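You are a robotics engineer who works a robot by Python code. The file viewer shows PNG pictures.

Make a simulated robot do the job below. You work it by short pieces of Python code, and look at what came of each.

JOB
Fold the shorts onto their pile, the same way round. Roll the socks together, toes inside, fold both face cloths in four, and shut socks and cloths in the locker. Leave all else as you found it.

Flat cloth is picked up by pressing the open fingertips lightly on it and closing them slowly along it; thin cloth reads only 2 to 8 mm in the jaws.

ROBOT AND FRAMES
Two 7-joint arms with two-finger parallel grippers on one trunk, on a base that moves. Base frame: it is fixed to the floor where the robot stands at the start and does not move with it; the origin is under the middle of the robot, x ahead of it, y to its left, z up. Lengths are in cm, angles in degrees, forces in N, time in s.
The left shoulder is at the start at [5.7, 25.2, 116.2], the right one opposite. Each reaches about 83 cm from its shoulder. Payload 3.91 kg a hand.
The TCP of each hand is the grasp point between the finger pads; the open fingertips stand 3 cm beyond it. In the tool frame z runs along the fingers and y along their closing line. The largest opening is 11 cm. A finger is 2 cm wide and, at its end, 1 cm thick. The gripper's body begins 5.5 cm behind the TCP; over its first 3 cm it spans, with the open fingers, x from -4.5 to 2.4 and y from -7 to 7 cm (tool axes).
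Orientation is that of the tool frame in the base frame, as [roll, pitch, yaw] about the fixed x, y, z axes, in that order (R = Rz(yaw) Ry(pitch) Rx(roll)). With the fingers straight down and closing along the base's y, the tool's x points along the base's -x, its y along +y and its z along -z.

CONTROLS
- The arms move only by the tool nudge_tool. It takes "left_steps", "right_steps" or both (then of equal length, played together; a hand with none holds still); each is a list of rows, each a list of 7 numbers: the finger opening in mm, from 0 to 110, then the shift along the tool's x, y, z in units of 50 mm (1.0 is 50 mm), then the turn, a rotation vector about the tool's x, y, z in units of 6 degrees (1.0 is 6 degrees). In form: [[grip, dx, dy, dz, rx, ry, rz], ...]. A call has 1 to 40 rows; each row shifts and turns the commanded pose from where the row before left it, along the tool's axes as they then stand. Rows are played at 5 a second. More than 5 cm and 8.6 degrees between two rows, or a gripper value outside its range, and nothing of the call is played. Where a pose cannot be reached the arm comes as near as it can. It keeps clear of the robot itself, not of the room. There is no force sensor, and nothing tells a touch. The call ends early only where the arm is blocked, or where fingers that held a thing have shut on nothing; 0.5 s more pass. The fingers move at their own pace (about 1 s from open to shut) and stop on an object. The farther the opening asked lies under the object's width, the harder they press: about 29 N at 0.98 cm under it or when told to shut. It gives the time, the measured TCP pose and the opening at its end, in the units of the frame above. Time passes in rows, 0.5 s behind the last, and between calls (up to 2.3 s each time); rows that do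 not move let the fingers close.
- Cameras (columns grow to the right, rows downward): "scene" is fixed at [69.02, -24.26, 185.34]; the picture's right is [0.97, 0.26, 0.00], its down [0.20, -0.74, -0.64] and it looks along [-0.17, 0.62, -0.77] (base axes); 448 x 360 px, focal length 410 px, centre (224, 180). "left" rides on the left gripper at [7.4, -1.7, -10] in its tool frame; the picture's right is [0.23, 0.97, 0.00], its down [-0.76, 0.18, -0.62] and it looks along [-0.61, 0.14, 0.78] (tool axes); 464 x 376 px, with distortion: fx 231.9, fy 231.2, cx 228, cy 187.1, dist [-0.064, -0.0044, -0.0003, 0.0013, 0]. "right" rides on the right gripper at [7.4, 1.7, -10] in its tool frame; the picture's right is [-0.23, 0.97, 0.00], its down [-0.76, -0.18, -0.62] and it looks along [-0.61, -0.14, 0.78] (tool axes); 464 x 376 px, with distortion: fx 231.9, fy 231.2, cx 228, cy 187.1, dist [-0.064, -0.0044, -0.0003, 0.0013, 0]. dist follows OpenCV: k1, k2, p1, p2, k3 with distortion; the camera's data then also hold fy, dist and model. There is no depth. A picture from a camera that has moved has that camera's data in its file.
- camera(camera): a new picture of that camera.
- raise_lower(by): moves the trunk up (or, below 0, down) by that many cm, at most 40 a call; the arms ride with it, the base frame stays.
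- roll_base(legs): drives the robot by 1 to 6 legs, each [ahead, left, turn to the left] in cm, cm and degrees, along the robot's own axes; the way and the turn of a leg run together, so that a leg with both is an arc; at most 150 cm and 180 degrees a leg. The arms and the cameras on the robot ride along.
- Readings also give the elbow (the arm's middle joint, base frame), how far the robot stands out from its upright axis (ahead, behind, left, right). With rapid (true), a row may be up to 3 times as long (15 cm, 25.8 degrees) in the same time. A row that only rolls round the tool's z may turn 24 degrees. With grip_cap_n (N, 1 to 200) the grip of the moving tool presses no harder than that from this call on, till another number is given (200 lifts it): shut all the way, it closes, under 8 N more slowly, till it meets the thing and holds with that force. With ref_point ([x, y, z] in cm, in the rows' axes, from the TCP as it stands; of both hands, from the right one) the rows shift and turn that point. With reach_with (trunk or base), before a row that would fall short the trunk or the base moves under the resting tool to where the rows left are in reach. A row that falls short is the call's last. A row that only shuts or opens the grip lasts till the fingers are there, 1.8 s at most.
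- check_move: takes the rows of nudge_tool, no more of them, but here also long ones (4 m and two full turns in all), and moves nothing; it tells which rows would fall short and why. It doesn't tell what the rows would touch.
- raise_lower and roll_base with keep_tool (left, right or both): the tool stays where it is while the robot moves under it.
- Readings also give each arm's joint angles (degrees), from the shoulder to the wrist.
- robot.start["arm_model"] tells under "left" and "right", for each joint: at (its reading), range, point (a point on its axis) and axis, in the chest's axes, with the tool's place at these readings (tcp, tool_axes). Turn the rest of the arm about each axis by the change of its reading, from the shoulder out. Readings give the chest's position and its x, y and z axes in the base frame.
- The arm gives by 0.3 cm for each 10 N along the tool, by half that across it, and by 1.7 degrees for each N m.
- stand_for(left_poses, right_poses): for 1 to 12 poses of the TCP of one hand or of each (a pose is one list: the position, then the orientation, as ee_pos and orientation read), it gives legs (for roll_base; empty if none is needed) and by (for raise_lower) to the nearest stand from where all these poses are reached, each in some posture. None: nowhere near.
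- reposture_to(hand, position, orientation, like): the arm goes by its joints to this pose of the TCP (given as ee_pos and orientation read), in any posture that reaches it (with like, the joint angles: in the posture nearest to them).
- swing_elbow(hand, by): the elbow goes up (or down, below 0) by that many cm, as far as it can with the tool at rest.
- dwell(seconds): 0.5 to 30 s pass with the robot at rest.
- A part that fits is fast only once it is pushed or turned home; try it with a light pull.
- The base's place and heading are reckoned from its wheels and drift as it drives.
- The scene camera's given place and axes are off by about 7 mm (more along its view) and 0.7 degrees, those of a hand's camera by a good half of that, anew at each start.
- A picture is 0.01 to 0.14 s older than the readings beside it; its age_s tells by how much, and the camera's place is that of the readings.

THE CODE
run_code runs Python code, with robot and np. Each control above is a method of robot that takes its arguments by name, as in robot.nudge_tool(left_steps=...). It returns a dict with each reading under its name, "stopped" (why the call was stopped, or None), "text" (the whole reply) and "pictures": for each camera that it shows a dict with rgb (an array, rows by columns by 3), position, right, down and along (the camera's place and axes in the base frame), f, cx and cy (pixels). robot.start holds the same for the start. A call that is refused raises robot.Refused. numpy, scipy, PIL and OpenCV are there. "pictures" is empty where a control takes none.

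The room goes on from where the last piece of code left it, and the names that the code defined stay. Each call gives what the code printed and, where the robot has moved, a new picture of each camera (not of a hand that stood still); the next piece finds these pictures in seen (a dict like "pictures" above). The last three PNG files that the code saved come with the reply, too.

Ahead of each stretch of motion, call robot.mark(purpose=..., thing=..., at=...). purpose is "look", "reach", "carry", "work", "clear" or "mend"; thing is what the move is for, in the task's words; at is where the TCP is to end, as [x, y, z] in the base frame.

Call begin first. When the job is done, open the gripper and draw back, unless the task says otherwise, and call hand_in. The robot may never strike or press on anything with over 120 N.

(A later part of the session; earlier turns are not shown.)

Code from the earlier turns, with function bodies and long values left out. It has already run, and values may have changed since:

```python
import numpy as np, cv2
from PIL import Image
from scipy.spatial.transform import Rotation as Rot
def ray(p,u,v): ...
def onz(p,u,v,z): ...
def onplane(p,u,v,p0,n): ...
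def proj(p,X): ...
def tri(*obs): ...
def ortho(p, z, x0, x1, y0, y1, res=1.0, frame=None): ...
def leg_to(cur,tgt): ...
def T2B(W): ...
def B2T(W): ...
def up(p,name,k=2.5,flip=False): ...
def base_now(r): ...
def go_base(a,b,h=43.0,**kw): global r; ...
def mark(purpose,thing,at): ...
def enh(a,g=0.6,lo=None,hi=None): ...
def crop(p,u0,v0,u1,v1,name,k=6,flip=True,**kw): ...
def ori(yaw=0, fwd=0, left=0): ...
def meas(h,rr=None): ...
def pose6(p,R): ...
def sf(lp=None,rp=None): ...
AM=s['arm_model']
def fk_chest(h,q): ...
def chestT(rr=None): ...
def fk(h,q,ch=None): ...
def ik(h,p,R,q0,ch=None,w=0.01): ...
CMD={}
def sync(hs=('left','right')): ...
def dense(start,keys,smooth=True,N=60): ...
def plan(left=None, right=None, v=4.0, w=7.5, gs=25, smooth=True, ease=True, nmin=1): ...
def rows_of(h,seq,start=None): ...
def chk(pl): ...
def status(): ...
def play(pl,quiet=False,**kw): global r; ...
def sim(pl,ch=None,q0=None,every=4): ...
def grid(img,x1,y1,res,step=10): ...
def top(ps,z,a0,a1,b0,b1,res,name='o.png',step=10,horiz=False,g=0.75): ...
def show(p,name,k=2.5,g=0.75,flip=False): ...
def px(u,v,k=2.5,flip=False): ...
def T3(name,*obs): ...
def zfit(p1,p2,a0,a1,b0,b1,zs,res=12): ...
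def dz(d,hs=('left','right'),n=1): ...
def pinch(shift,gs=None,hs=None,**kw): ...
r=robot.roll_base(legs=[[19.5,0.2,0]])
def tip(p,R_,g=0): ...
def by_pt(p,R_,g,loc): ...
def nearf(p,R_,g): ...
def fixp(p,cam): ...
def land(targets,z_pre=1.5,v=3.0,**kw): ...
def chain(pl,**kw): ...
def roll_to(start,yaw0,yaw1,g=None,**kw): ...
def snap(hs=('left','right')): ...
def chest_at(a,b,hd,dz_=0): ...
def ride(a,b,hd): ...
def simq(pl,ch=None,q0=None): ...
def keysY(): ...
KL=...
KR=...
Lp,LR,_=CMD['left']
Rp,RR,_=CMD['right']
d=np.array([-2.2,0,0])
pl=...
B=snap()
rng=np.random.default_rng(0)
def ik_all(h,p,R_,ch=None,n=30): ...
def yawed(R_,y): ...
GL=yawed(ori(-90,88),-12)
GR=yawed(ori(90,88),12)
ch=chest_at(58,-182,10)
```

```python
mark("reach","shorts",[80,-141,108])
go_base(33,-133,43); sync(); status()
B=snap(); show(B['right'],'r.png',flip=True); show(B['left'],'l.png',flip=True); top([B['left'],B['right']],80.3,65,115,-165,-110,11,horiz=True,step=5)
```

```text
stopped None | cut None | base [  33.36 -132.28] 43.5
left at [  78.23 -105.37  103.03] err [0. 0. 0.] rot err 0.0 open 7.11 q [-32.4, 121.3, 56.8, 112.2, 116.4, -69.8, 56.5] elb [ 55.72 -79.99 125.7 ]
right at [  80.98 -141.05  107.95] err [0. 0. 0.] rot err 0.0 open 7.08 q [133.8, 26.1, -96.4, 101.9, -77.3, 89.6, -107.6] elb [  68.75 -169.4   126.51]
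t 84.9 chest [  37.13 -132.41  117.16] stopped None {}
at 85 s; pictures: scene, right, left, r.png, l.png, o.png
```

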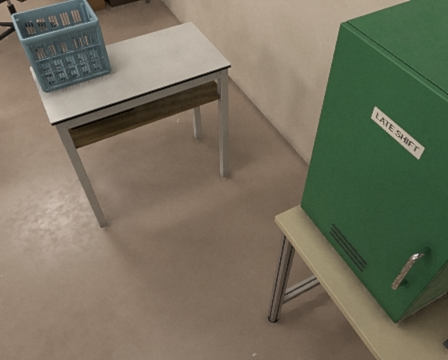

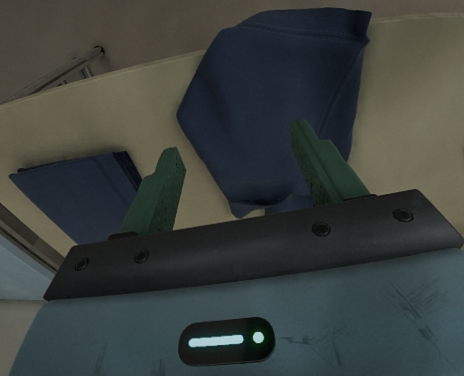

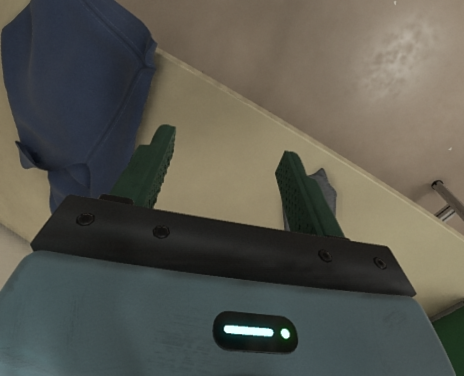

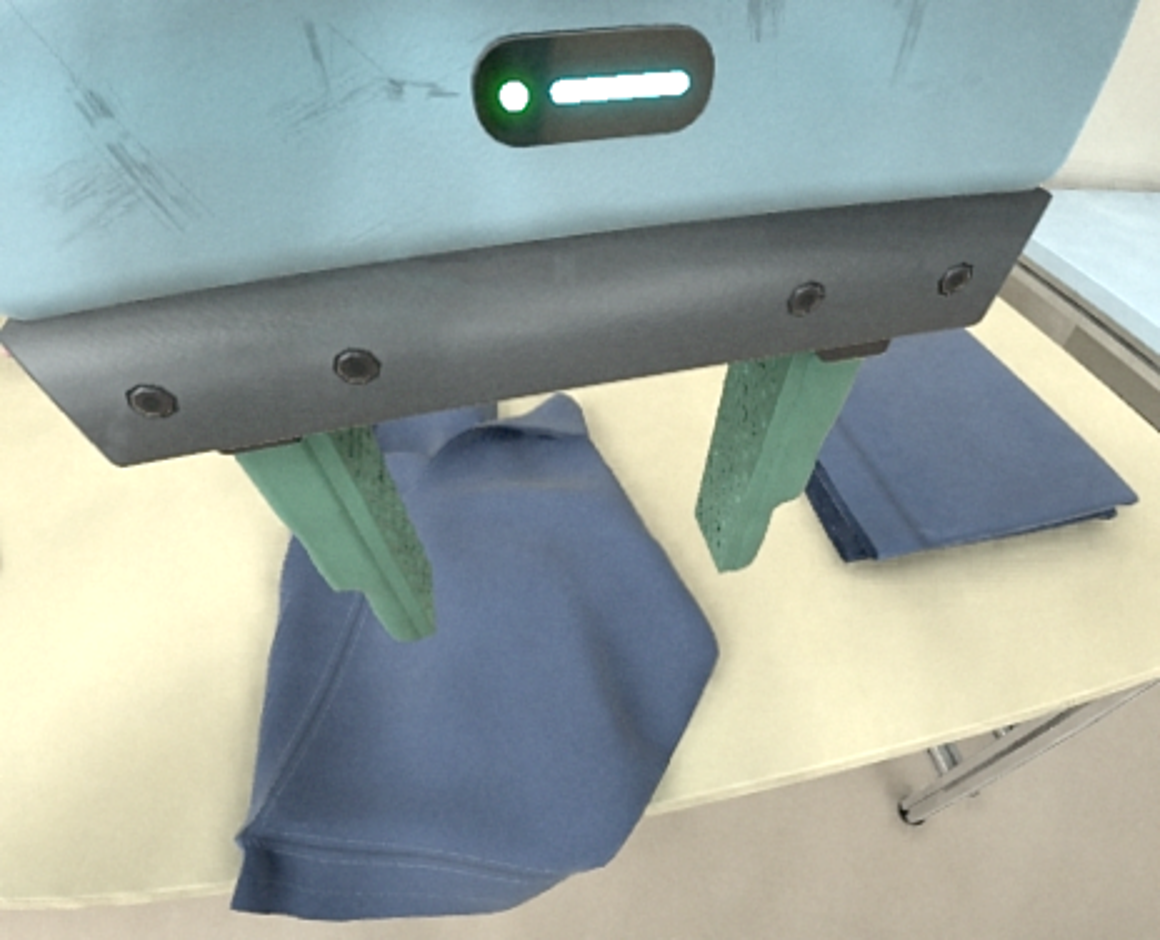

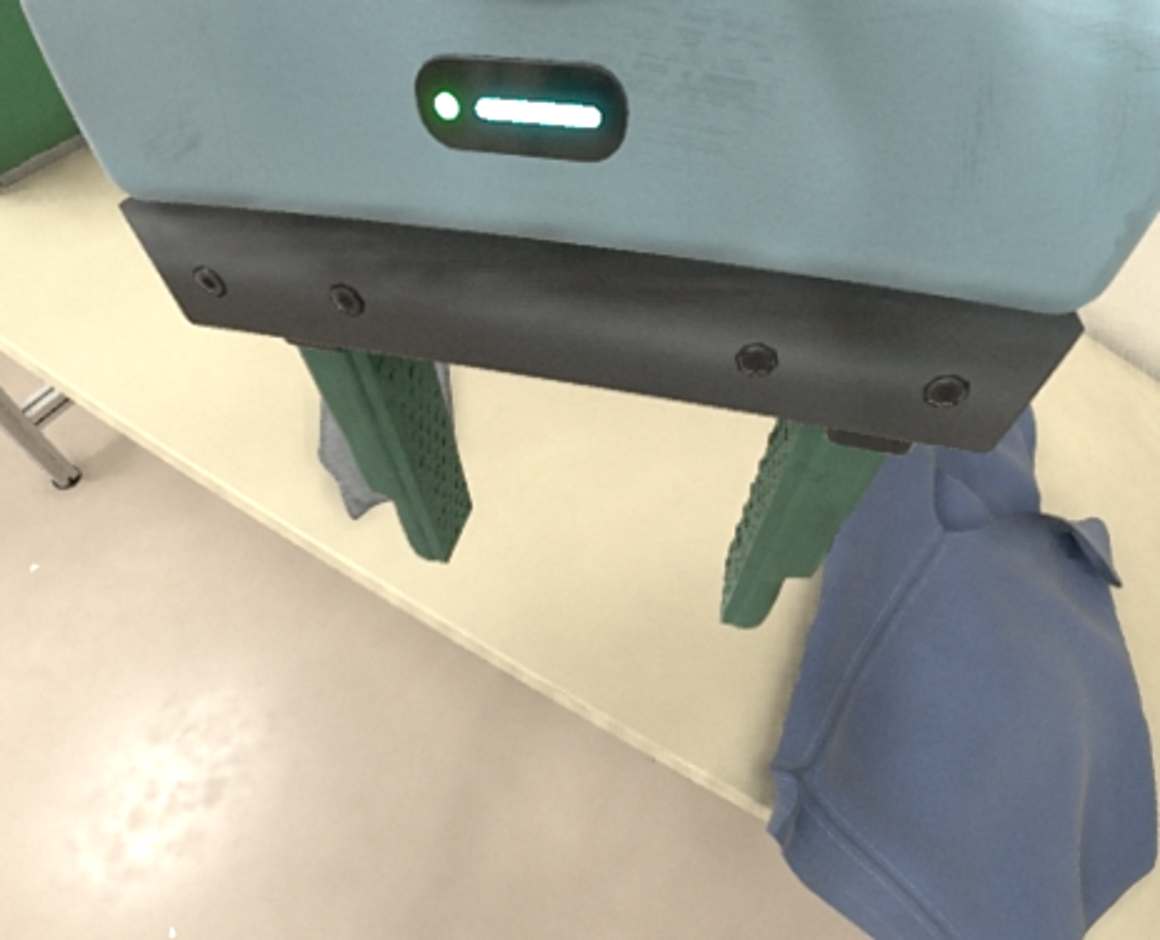

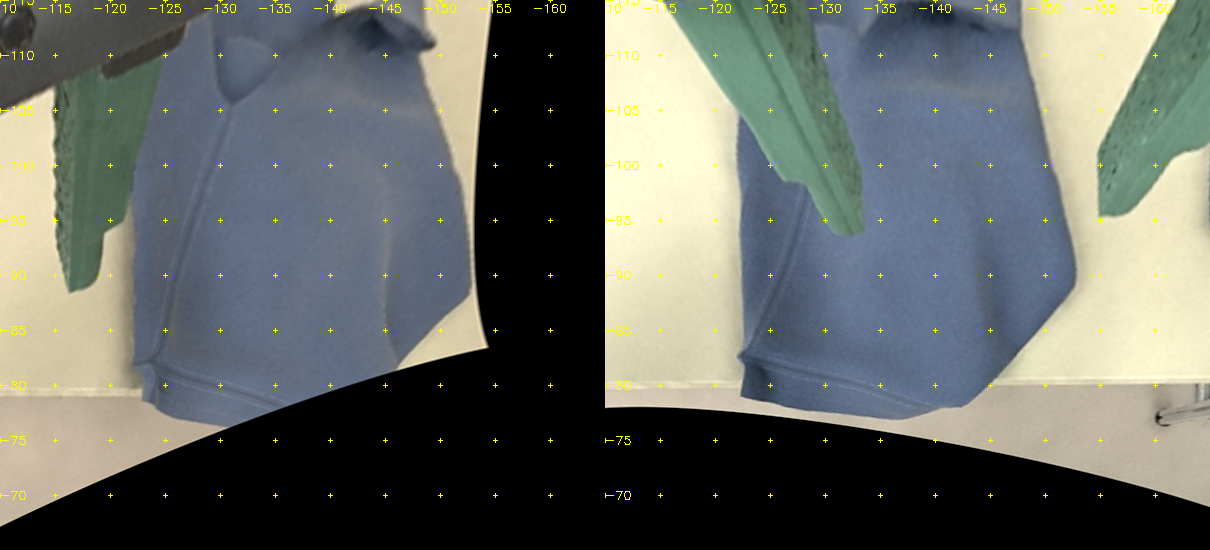

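```python
B15=B
def jpath(h,q1,n=9):
    q0=np.array(r[h+'_joint angles'])
    for u in np.linspace(0,1,n):
        p,Rm,pts=fk(h,q0+(np.array(q1)-q0)*u); print('  %.2f'%u,p,'z-axis',Rm[:,2],'elb',pts[3],'wr',pts[5])
PL=([68,-119,92],yawed(ori(-90,72),-10)); PR=([68,-147,92],yawed(ori(90,72),10))
qL=ik('left',np.array(PL[0],float),PL[1],np.array([50,35,-80,125,-70,-60,10.]))
qR=ik('right',np.array(PR[0],float),PR[1],np.array([50,35,-80,125,-70,-60,10.]))
print(qL,qR); jpath('left',qL[0]); jpath('right',qR[0])
o=plan(right=[([72,-146,100],ori(45,35),70),(PR[0],PR[1],70)]); chk(o); print(simq(o))
o=plan(left=[([72,-113,99],ori(-30,35),70),(PL[0],PL[1],70)]); chk(o); print(simq(o))
```

```text
(array([ 44.37,  42.95, -81.24, 142.  , -47.65, -82.72, -13.46]), np.float64(2.2146888065361807), np.float64(4.446472530485999)) (array([ 42.62,  45.99, -80.44, 142.  , -49.89, -81.02, -10.81]), np.float64(2.5821372312674464), np.float64(5.334235214165057))
  0.00 [  78.27 -105.36  103.06] z-axis [-0.02 -0.27 -0.96] elb [ 55.65 -79.93 125.67] wr [  78.56 -100.15  121.33]
  0.12 [ 77.05 -93.42  98.  ] z-axis [ 0.09 -0.   -1.  ] elb [ 50.3  -76.84 124.17] wr [ 75.33 -93.39 116.93]
  0.25 [ 73.72 -85.11  93.  ] z-axis [ 0.14  0.21 -0.97] elb [ 45.48 -74.79 120.89] wr [ 71.13 -89.09 111.4 ]
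  0.38 [ 70.37 -81.69  87.7 ] z-axis [ 0.18  0.34 -0.92] elb [ 41.78 -73.92 116.14] wr [ 66.87 -88.2  105.21]
  0.50 [ 68.58 -83.29  82.78] z-axis [ 0.28  0.4  -0.87] elb [ 39.67 -74.32 110.46] wr [ 63.22 -90.89  99.36]
  0.62 [ 68.77 -89.34  79.55] z-axis [ 0.45  0.38 -0.81] elb [ 39.39 -75.94 104.54] wr [ 60.31 -96.52  94.98]
  0.75 [ 70.09 -98.69  79.41] z-axis [ 0.65  0.27 -0.71] elb [ 40.92 -78.67  99.07] wr [  57.68 -103.83   92.86]
  0.88 [  70.78 -109.59   83.12] z-axis [ 0.85  0.09 -0.52] elb [ 43.99 -82.31  94.65] wr [  54.65 -111.23   93.03]
  1.00 [  68.99 -119.83   90.2 ] z-axis [ 0.96 -0.14 -0.24] elb [ 48.17 -86.63  91.73] wr [  50.73 -117.24   94.8 ]
  0.00 [  80.96 -141.07  107.9 ] z-axis [ 0.08 -0.04 -1.  ] elb [  68.73 -169.32  126.57] wr [  79.41 -140.36  126.83]
  0.12 [  77.23 -134.48  101.85] z-axis [-0.08  0.35 -0.93] elb [  69.62 -170.65  120.57] wr [  78.74 -141.18  119.57]
  0.25 [  73.15 -129.05   99.59] z-axis [-0.19  0.69 -0.7 ] elb [  69.27 -171.97  114.63] wr [  76.79 -142.08  112.94]
  0.38 [  70.5  -125.74  100.02] z-axis [-0.17  0.91 -0.37] elb [  67.73 -173.27  109.  ] wr [  73.76 -143.06  107.14]
  0.50 [  70.02 -125.12  101.24] z-axis [ 0.01  1.   -0.06] elb [  65.12 -174.56  103.93] wr [  69.88 -144.1   102.33]
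  0.62 [  71.22 -127.32  101.38] z-axis [0.31 0.94 0.15] elb [  61.61 -175.82   99.62] wr [  65.4 -145.2   98.6]
  0.75 [  72.6  -132.02   99.3 ] z-axis [0.63 0.75 0.17] elb [  57.4  -177.06   96.24] wr [  60.56 -146.35   96.  ]
  0.88 [  72.37 -138.57   95.05] z-axis [0.88 0.47 0.03] elb [  52.72 -178.26   93.88] wr [  55.62 -147.53   94.52]
  1.00 [  69.13 -146.14   89.84] z-axis [ 0.96  0.14 -0.23] elb [  47.82 -179.42   92.59] wr [  50.79 -148.74   94.11]
17 rows: right hand would fall short: row 8, 9, 10, 11, 12, 13, 14, 15, 16, 17 (row 8: joint 4 at its end (1 is at the shoulder); short by 0.9 cm and 4.0 degrees; the last pose is in reach with the trunk moved by 5.0 cm; with reach_with the robot looks for a place from which the rows are in reach)
{'right': (array([ 4.5, 10.4]), 12, array([ 123.,    2., -145.,  142., -162.,  113., -117.]), array([35., 25.,  2.,  2.,  2.,  2., 54.]))}
20 rows: left hand would fall short: row 8, 9, 10, 11, 12, 13, 14, 15, 16, 17, 18, 19 (row 8: joint 4 at its end (1 is at the shoulder); short by 0.6 cm and 3.0 degrees; the last pose is in reach with the trunk moved by 5.0 cm; with reach_with the robot looks for a place from which the rows are in reach)
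{'left': (array([6.8, 9.3]), 15, array([-64., 145.,  30., 142., -31., -91.,  38.]), array([ 2.,  2., 76.,  2., 50., 15., 97.]))}
at 85 s; pictures: scene
```

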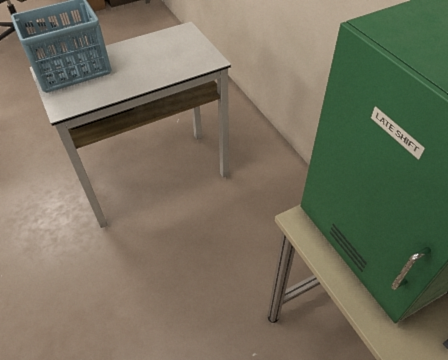

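```python
PL=(np.array([69,-119,84.]),yawed(ori(-90,85),-12)); PR=(np.array([69,-146,84.]),yawed(ori(90,85),12))
qL=ik('left',PL[0],PL[1],np.array([30,33,-75,125,-75,-65,5.])); qR=ik('right',PR[0],PR[1],np.array([30,33,-75,125,-75,-65,5.]))
print(qL,qR); jpath('left',qL[0]); jpath('right',qR[0])
```

```text
(array([ 30.13,  44.73, -73.34, 127.48, -69.04, -63.57,   2.51]), np.float64(0.002899948453449282), np.float64(0.013925899189735249)) (array([ 29.5 ,  45.39, -73.14, 127.81, -69.56, -64.35,   3.11]), np.float64(0.0029819585519590326), np.float64(0.0128972997234238))
  0.00 [  78.27 -105.36  103.06] z-axis [-0.02 -0.27 -0.96] elb [ 55.65 -79.93 125.67] wr [  78.56 -100.15  121.33]
  0.12 [ 78.73 -92.7   97.71] z-axis [ 0.14  0.01 -0.99] elb [ 50.64 -76.91 123.93] wr [ 75.99 -92.87 116.52]
  0.25 [ 76.43 -83.01  92.67] z-axis [ 0.23  0.25 -0.94] elb [ 45.94 -74.87 120.73] wr [ 72.11 -87.71 110.58]
  0.38 [ 73.33 -77.95  87.35] z-axis [ 0.3   0.41 -0.86] elb [ 42.03 -73.95 116.3 ] wr [ 67.7  -85.66 103.79]
  0.50 [ 71.16 -78.13  82.01] z-axis [ 0.4   0.47 -0.78] elb [ 39.28 -74.22 110.99] wr [ 63.52 -87.12  96.91]
  0.62 [ 70.66 -83.44  77.7 ] z-axis [ 0.56  0.44 -0.7 ] elb [ 37.92 -75.67 105.3 ] wr [ 59.96 -91.84  90.97]
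  0.75 [ 71.31 -93.17  75.89] z-axis [ 0.76  0.3  -0.58] elb [ 38.03 -78.2   99.75] wr [ 56.93 -98.95  86.89]
  0.88 [  71.46 -105.83   77.88] z-axis [ 0.92  0.07 -0.38] elb [ 39.52 -81.65  94.81] wr [  53.96 -107.17   85.17]
  1.00 [  69. -119.   84.] z-axis [ 0.97 -0.21 -0.09] elb [ 42.15 -85.81  90.88] wr [  50.48 -115.06   85.66]
  0.00 [  80.96 -141.07  107.9 ] z-axis [ 0.08 -0.04 -1.  ] elb [  68.73 -169.32  126.57] wr [  79.41 -140.36  126.83]
  0.12 [  78.53 -135.16  101.13] z-axis [-0.06  0.33 -0.94] elb [  69.74 -170.61  119.75] wr [  79.66 -141.39  119.05]
  0.25 [  75.62 -130.19   97.4 ] z-axis [-0.15  0.65 -0.75] elb [  69.17 -171.89  113.  ] wr [  78.45 -142.48  111.61]
  0.38 [  73.55 -127.     95.9 ] z-axis [-0.12  0.88 -0.47] elb [  67.09 -173.17  106.7 ] wr [  75.91 -143.65  104.77]
  0.50 [  72.86 -126.18   95.29] z-axis [ 0.03  0.98 -0.18] elb [  63.7  -174.43  101.18] wr [  72.22 -144.86   98.74]
  0.62 [  73.19 -127.96   94.22] z-axis [0.3  0.96 0.03] elb [  59.23 -175.68   96.7 ] wr [  67.59 -146.11   93.7 ]
  0.75 [  73.5  -132.2    91.86] z-axis [0.59 0.8  0.11] elb [  54.   -176.9    93.48] wr [  62.25 -147.39   89.8 ]
  0.88 [  72.46 -138.46   88.2 ] z-axis [0.84 0.54 0.06] elb [  48.33 -178.1    91.62] wr [  56.46 -148.67   87.1 ]
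  1.00 [  69. -146.   84.] z-axis [ 0.97  0.21 -0.09] elb [  42.59 -179.26   91.15] wr [  50.48 -149.93   85.65]
at 85 s; pictures: none, as the robot has not moved
```

```python
def repost(h,p,R_,q0,g=None):
    global r
    p=np.array(p,float); q,e,er=ik(h,p,R_,np.array(q0,float)); P6=pose6(p,R_)
    r=robot.reposture_to(hand=h,position=P6[:3],orientation=P6[3:],like=[float(x) for x in q])
    CMD[h]=(p,R_,CMD[h][2]); print(h,'ik',np.round(q),round(e,2),'stopped',r['stopped'])
mark("reach","shorts",[67,-147,85])
repost('right',[67,-147,85],PR[1],qR[0])
mark("reach","shorts",[65,-116,85])
repost('left',[65,-116,85],PL[1],qL[0]); status()
B=snap()
def showr(p,name,k=2.5,g=0.75):
    # turned so that up is up
    im=Image.fromarray(enh(p['rgb'],g=g,lo=0,hi=np.percentile(p['rgb'],98))); im=im.resize((int(im.width*k),int(im.height*k)),Image.BICUBIC)
    im.save(name)
show(B['right'],'r.png'); show(B['left'],'l.png')
```

```text
right ik [ 27.  48. -74. 132. -72. -66.   3.] 0.0 stopped None
left ik [ 25.  52. -75. 133. -75. -66.   6.] 0.0 stopped None
left at [  64.97 -116.06   85.06] err [-0.03 -0.06  0.06] rot err 0.4 open 7.11 q [22.4, 51.4, -72.1, 133.0, -75.6, -64.6, 5.4] elb [ 38.91 -83.04  93.4 ]
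right at [  66.99 -147.02   84.99] err [-0.01 -0.02 -0.01] rot err 0.1 open 7.08 q [24.0, 47.4, -70.6, 131.3, -72.4, -63.7, 2.4] elb [  40.39 -180.28   91.78]
t 95.9 chest [  37.17 -132.5   117.21] stopped None {}
at 96 s; pictures: scene, right, left, r.png, l.png
```

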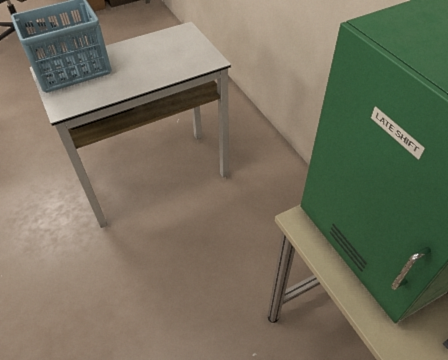

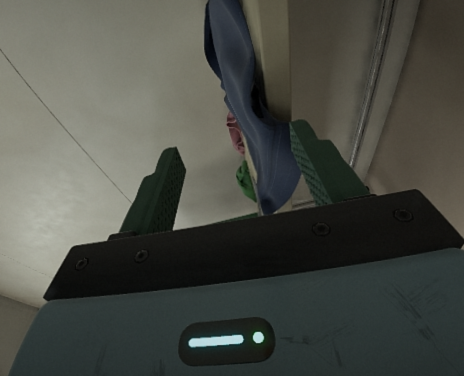

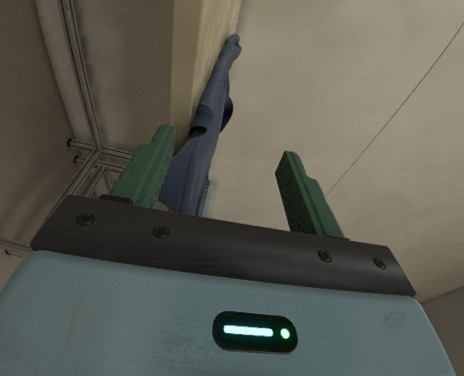

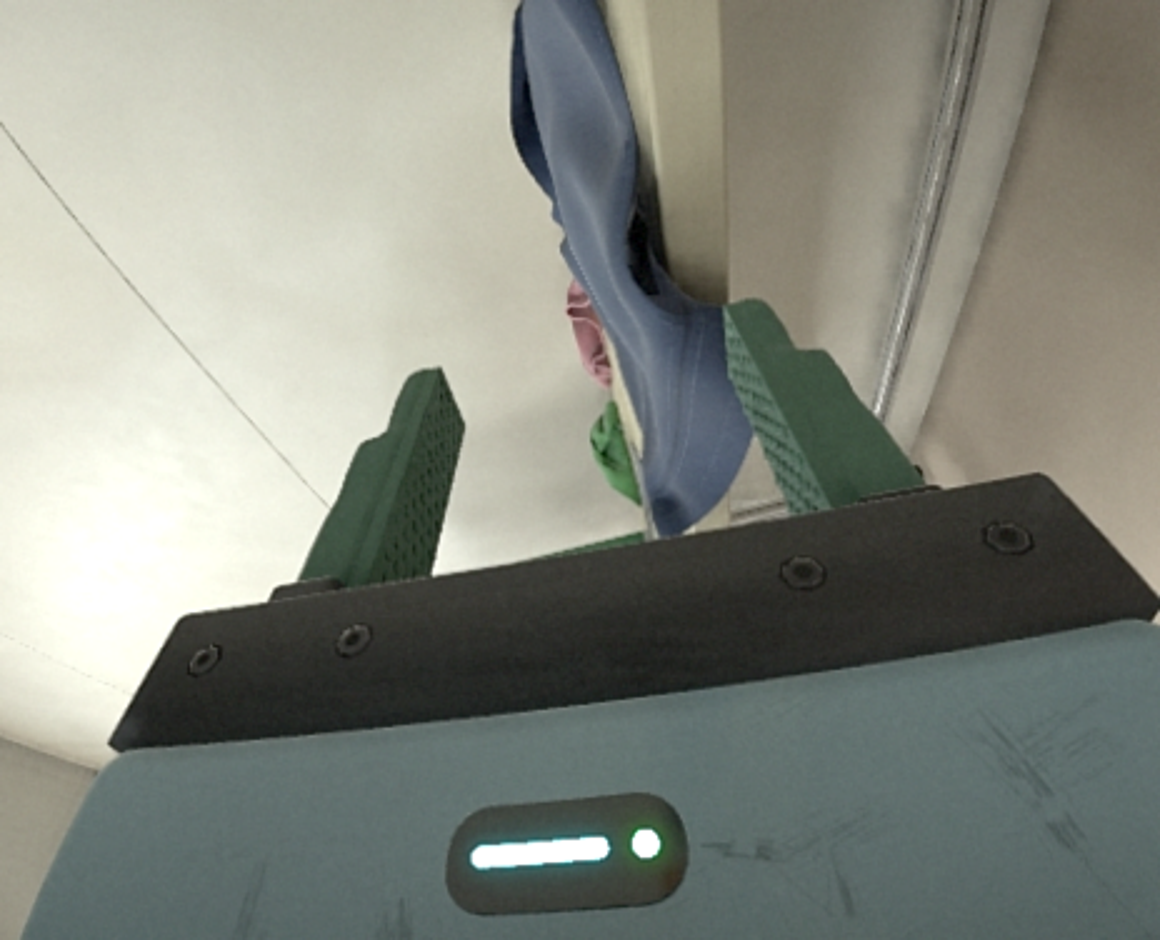

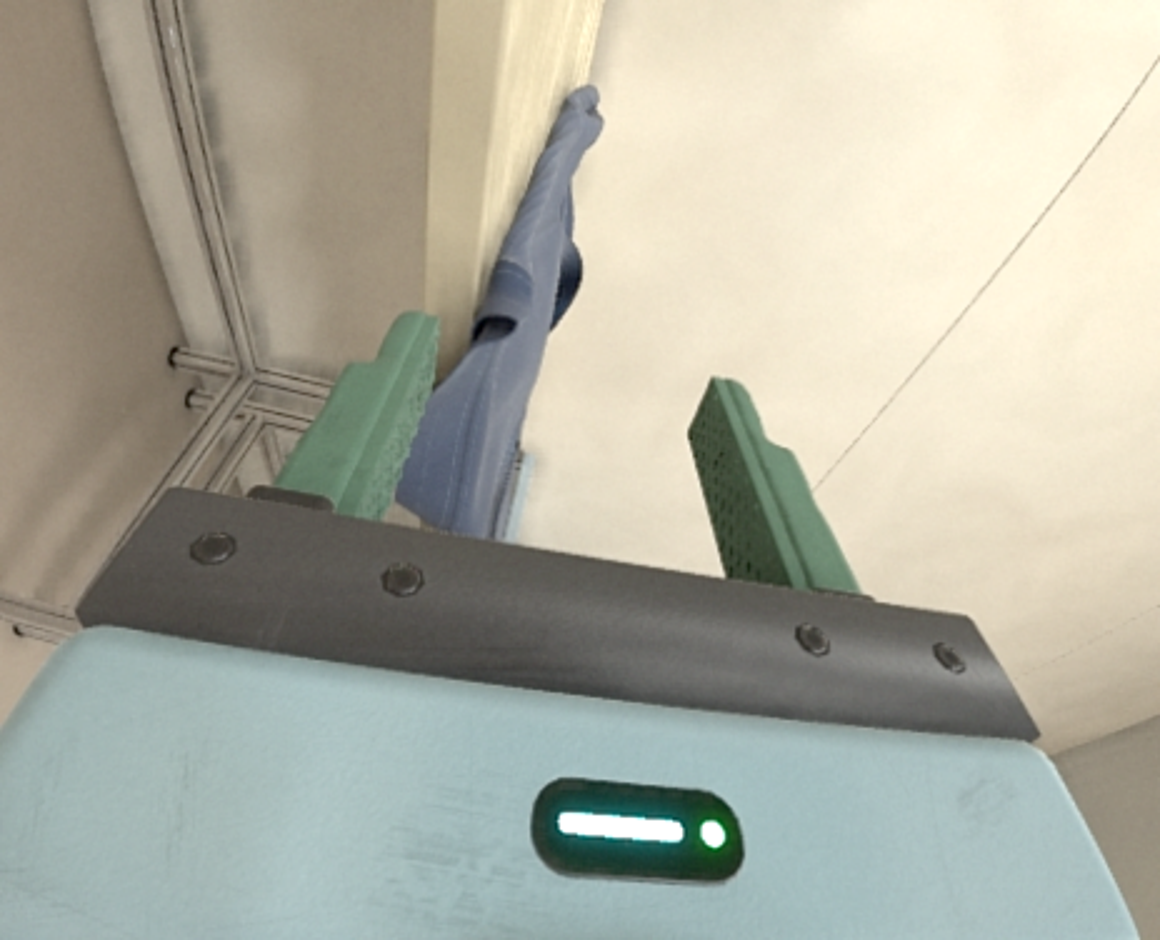

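```python
B16=B
def front(ps,a,b0,b1,z0,z1,res,name='o.png',step=5,g=0.7):
    ims=[]
    for p in ps:
        fr=lambda W:T2B(np.stack([np.full(len(W),a),W[:,1],W[:,0]],1))
        ims.append(grid(enh(ortho(p,0,z0,z1,b0,b1,res,fr),g=g,lo=0,hi=np.percentile(p['rgb'],95)),z1,b1,res,step))
    Image.fromarray(np.vstack(ims)).save(name)
front([B['left'],B['right']],78.5,-158,-115,70,88,26)
crop(B['right'],195,0,310,225,'a.png',k=5,flip=False,g=0.6,lo=0,hi=110)
Image.open('a.png').rotate(-90,expand=True).save('a.png')
crop(B['left'],145,20,250,225,'b.png',k=5,flip=False,g=0.6,lo=0,hi=130)
Image.open('b.png').rotate(90,expand=True).save('b.png')
```

```text
at 96 s; pictures: o.png, a.png, b.png
```

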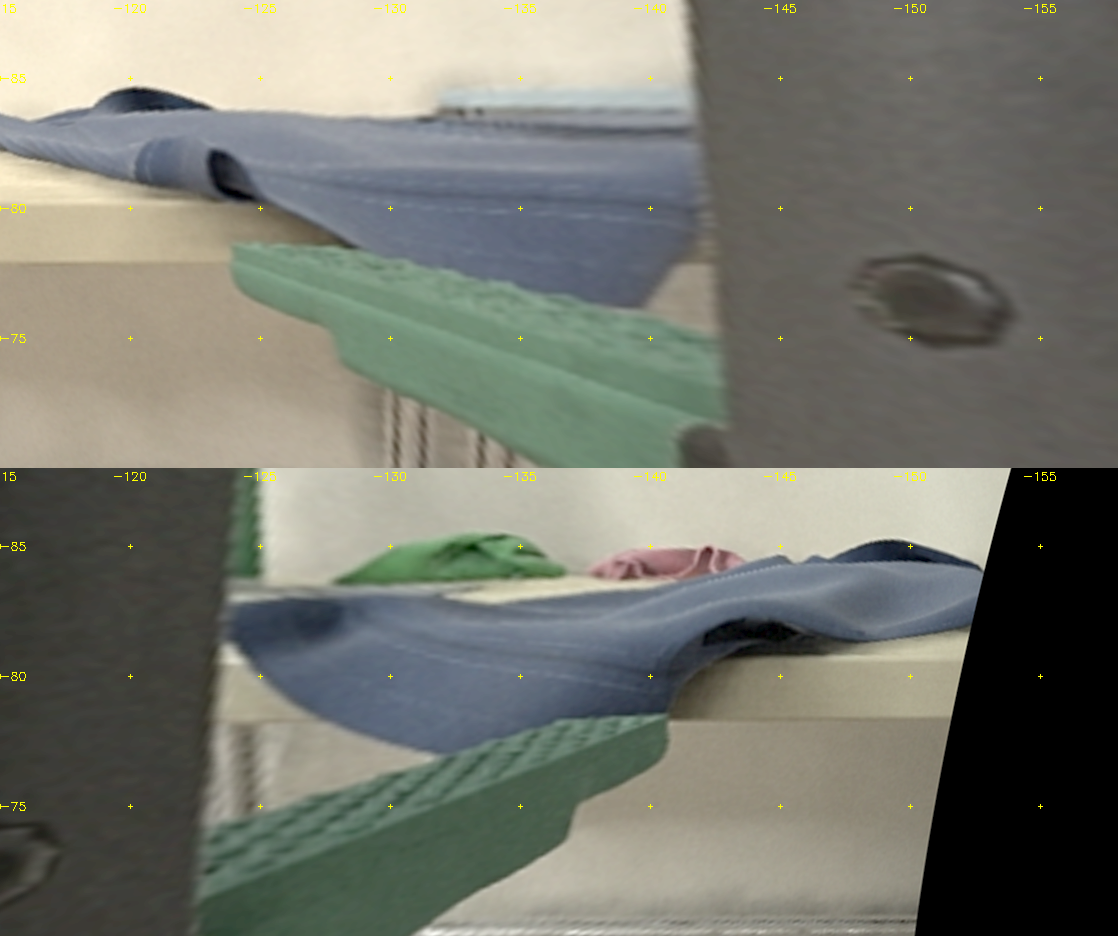

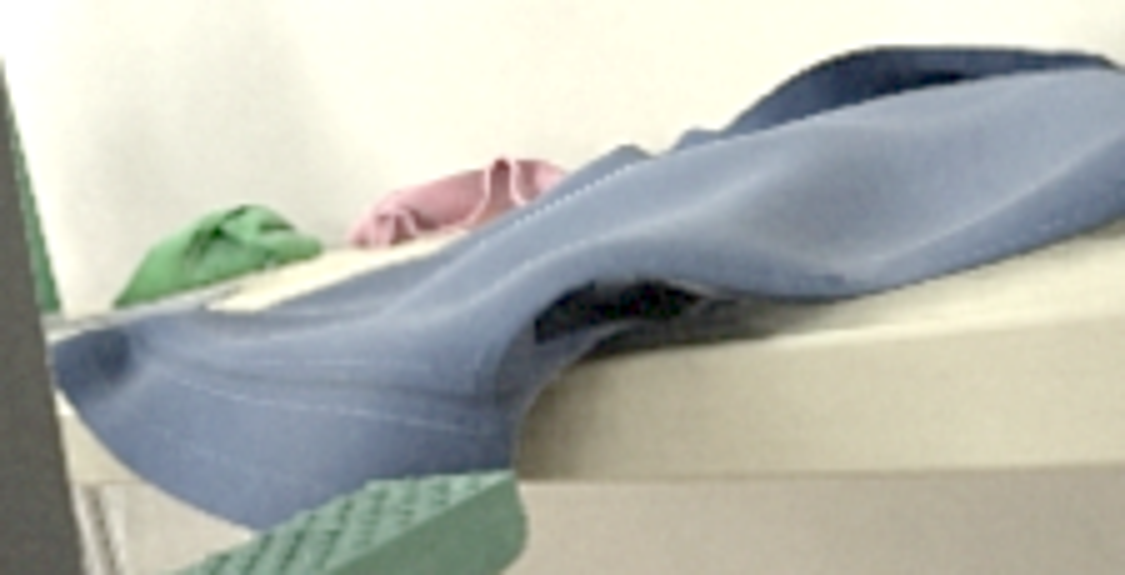

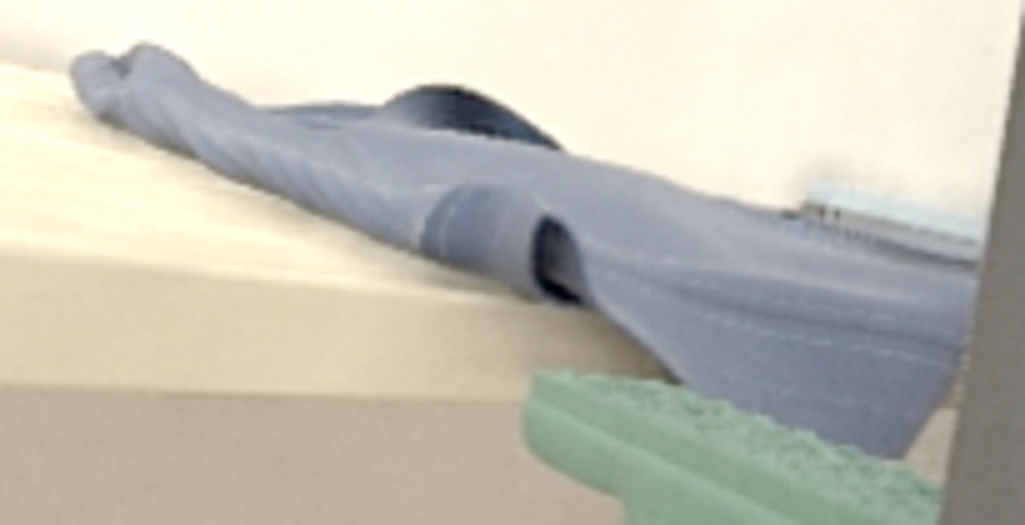

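```python
def lowpad(p,R_,g,sgn):  # pose from the inner tip edge of the lower finger; sgn=+1 if tool +y is down
    return by_pt(p,R_,g,[0,sgn*g/20,3])
GR=yawed(ori(90,90),10); print(GR.apply([0,1,0]))
pl=plan(right=[lowpad([76,-140.5,74.2],GR,90,1),lowpad([79.6,-139.6,74.6],GR,90,1)],v=3)
pl=chain(pl,right=[lowpad([79.4,-139.6,76.6],GR,70,1),lowpad([78.4,-139.6,78.2],GR,45,1),lowpad([77.6,-139.6,79.6],GR,20,1),lowpad([77.5,-139.6,80.2],GR,0,1)],v=1.2,gs=12,ease=False)
pl['right']+=[pl['right'][-1]]
chk(pl)
mark("reach","shorts",[74.5,-140,80.2])
play(pl)
B=snap(); show(B['right'],'r.png'); show(B['left'],'l.png'); front([B['left'],B['right']],78.5,-158,-115,70,88,26)
```

```text
[-0.  0. -1.]
15 rows: every row is in reach
left at [  64.98 -116.04   85.03] err [-0.02 -0.04  0.03] rot err 0.4 open 7.11 q [22.5, 51.5, -72.0, 133.2, -75.5, -64.6, 5.3] elb [ 38.92 -83.07  93.31]
right at [  74.54 -140.11   80.14] err [-0.    0.01 -0.06] rot err 0.2 open 0.31 q [32.0, 29.3, -69.4, 108.6, -76.1, -59.8, 6.9] elb [  44.57 -171.43   86.33]
t 99.2 chest [  37.21 -132.5   117.12] stopped None {"right joints allow a turn about the tool's z of": [160.0, -210.0]}
at 99 s; pictures: scene, right, r.png, l.png, o.png
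```

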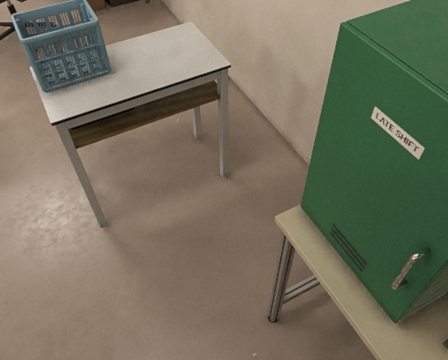

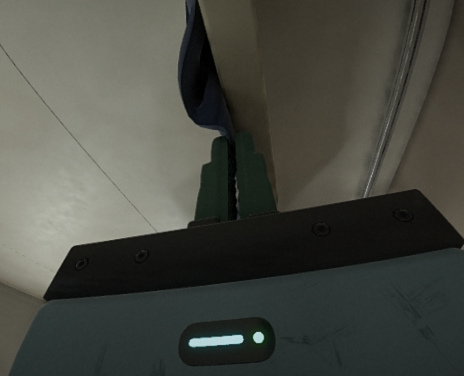

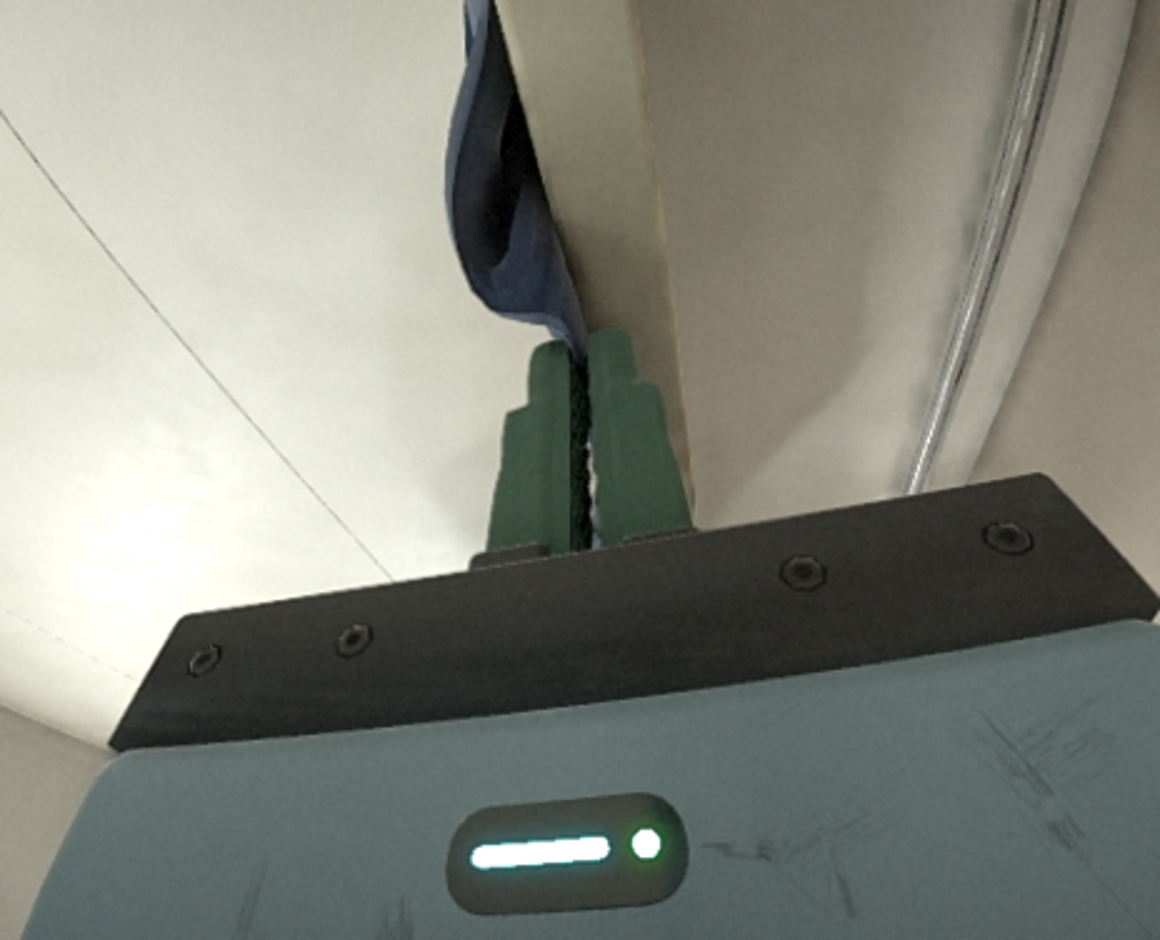

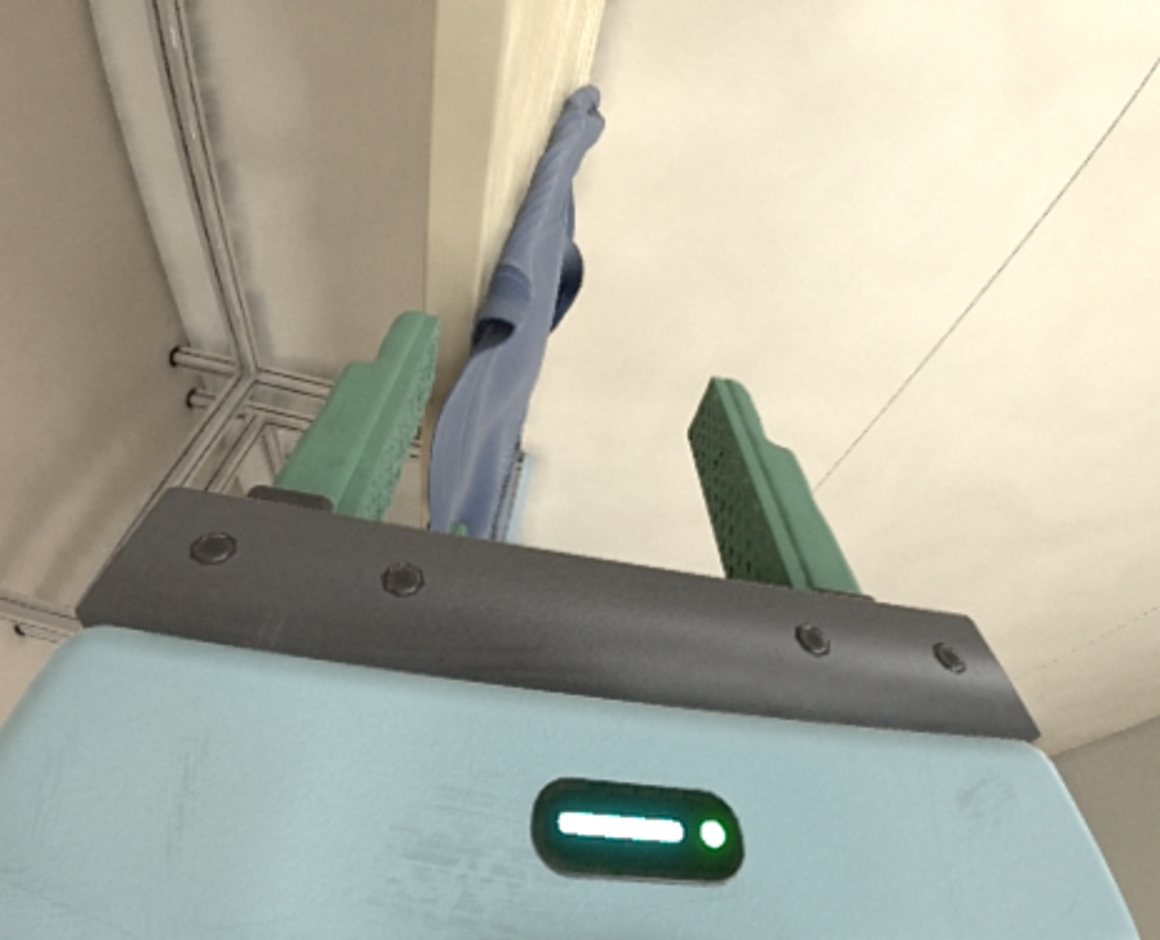

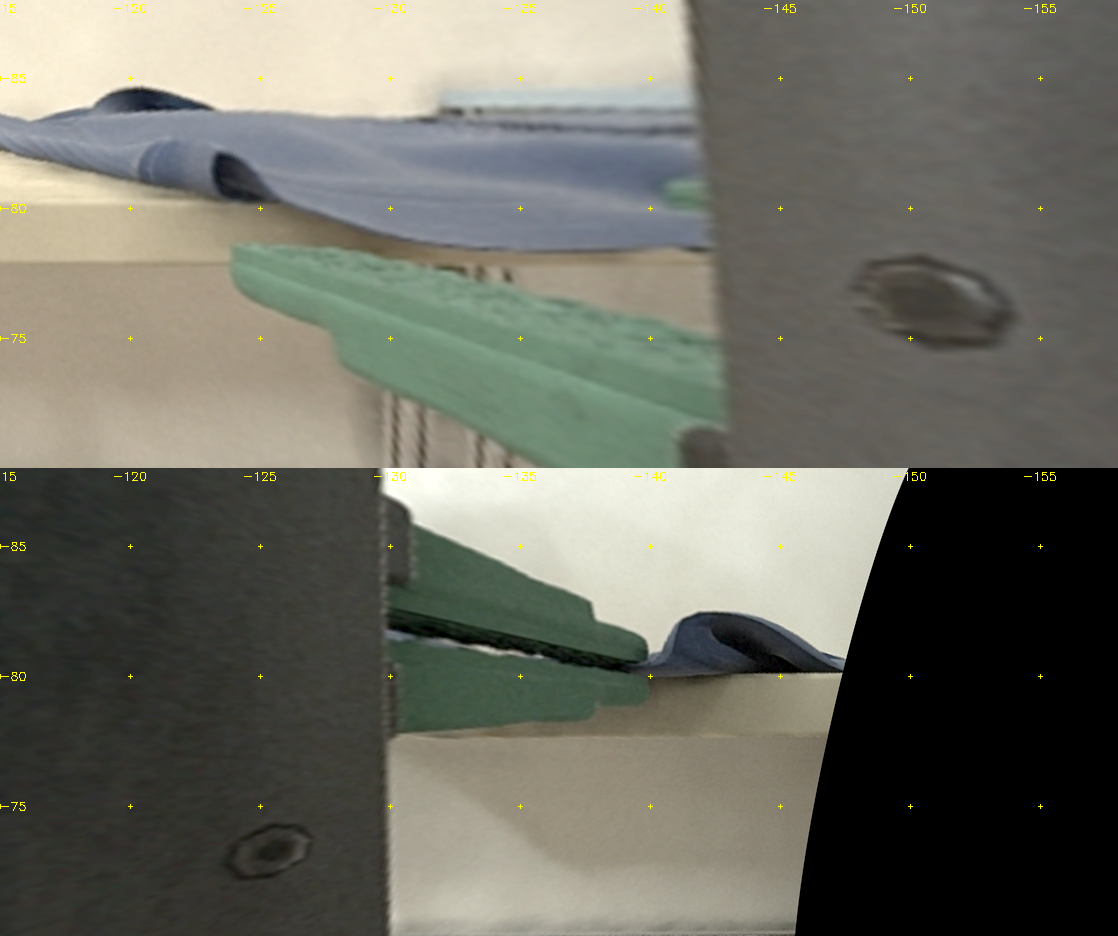

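```python
pl=plan(right=[tip([78.5,-138.5,86],yawed(ori(90,78),10)),tip([82,-134.5,94],yawed(ori(90,52),10))],v=3); chk(pl)
mark("mend","shorts",[80,-135,96])
play(pl)
B=snap(); show(B['right'],'r.png'); show(B['left'],'l.png'); top([B['right']],80.3,70,110,-160,-115,20,step=5)
```

```text
7 rows: every row is in reach
left at [  64.98 -116.05   85.02] err [-0.02 -0.05  0.02] rot err 0.4 open 7.11 q [22.4, 51.4, -72.0, 133.2, -75.5, -64.6, 5.3] elb [ 38.92 -83.07  93.31]
right at [  79.67 -134.86   95.87] err [-0.01  0.05  0.02] rot err 0.2 open 0.31 q [54.9, 9.7, -52.6, 127.3, -6.4, -101.1, -45.6] elb [  57.75 -160.78   88.7 ]
t 101.0 chest [  37.21 -132.5   117.15] stopped None {"right joints allow a turn about the tool's z of": [70.0, -230.0]}
at 101 s; pictures: scene, right, r.png, l.png, o.png
```

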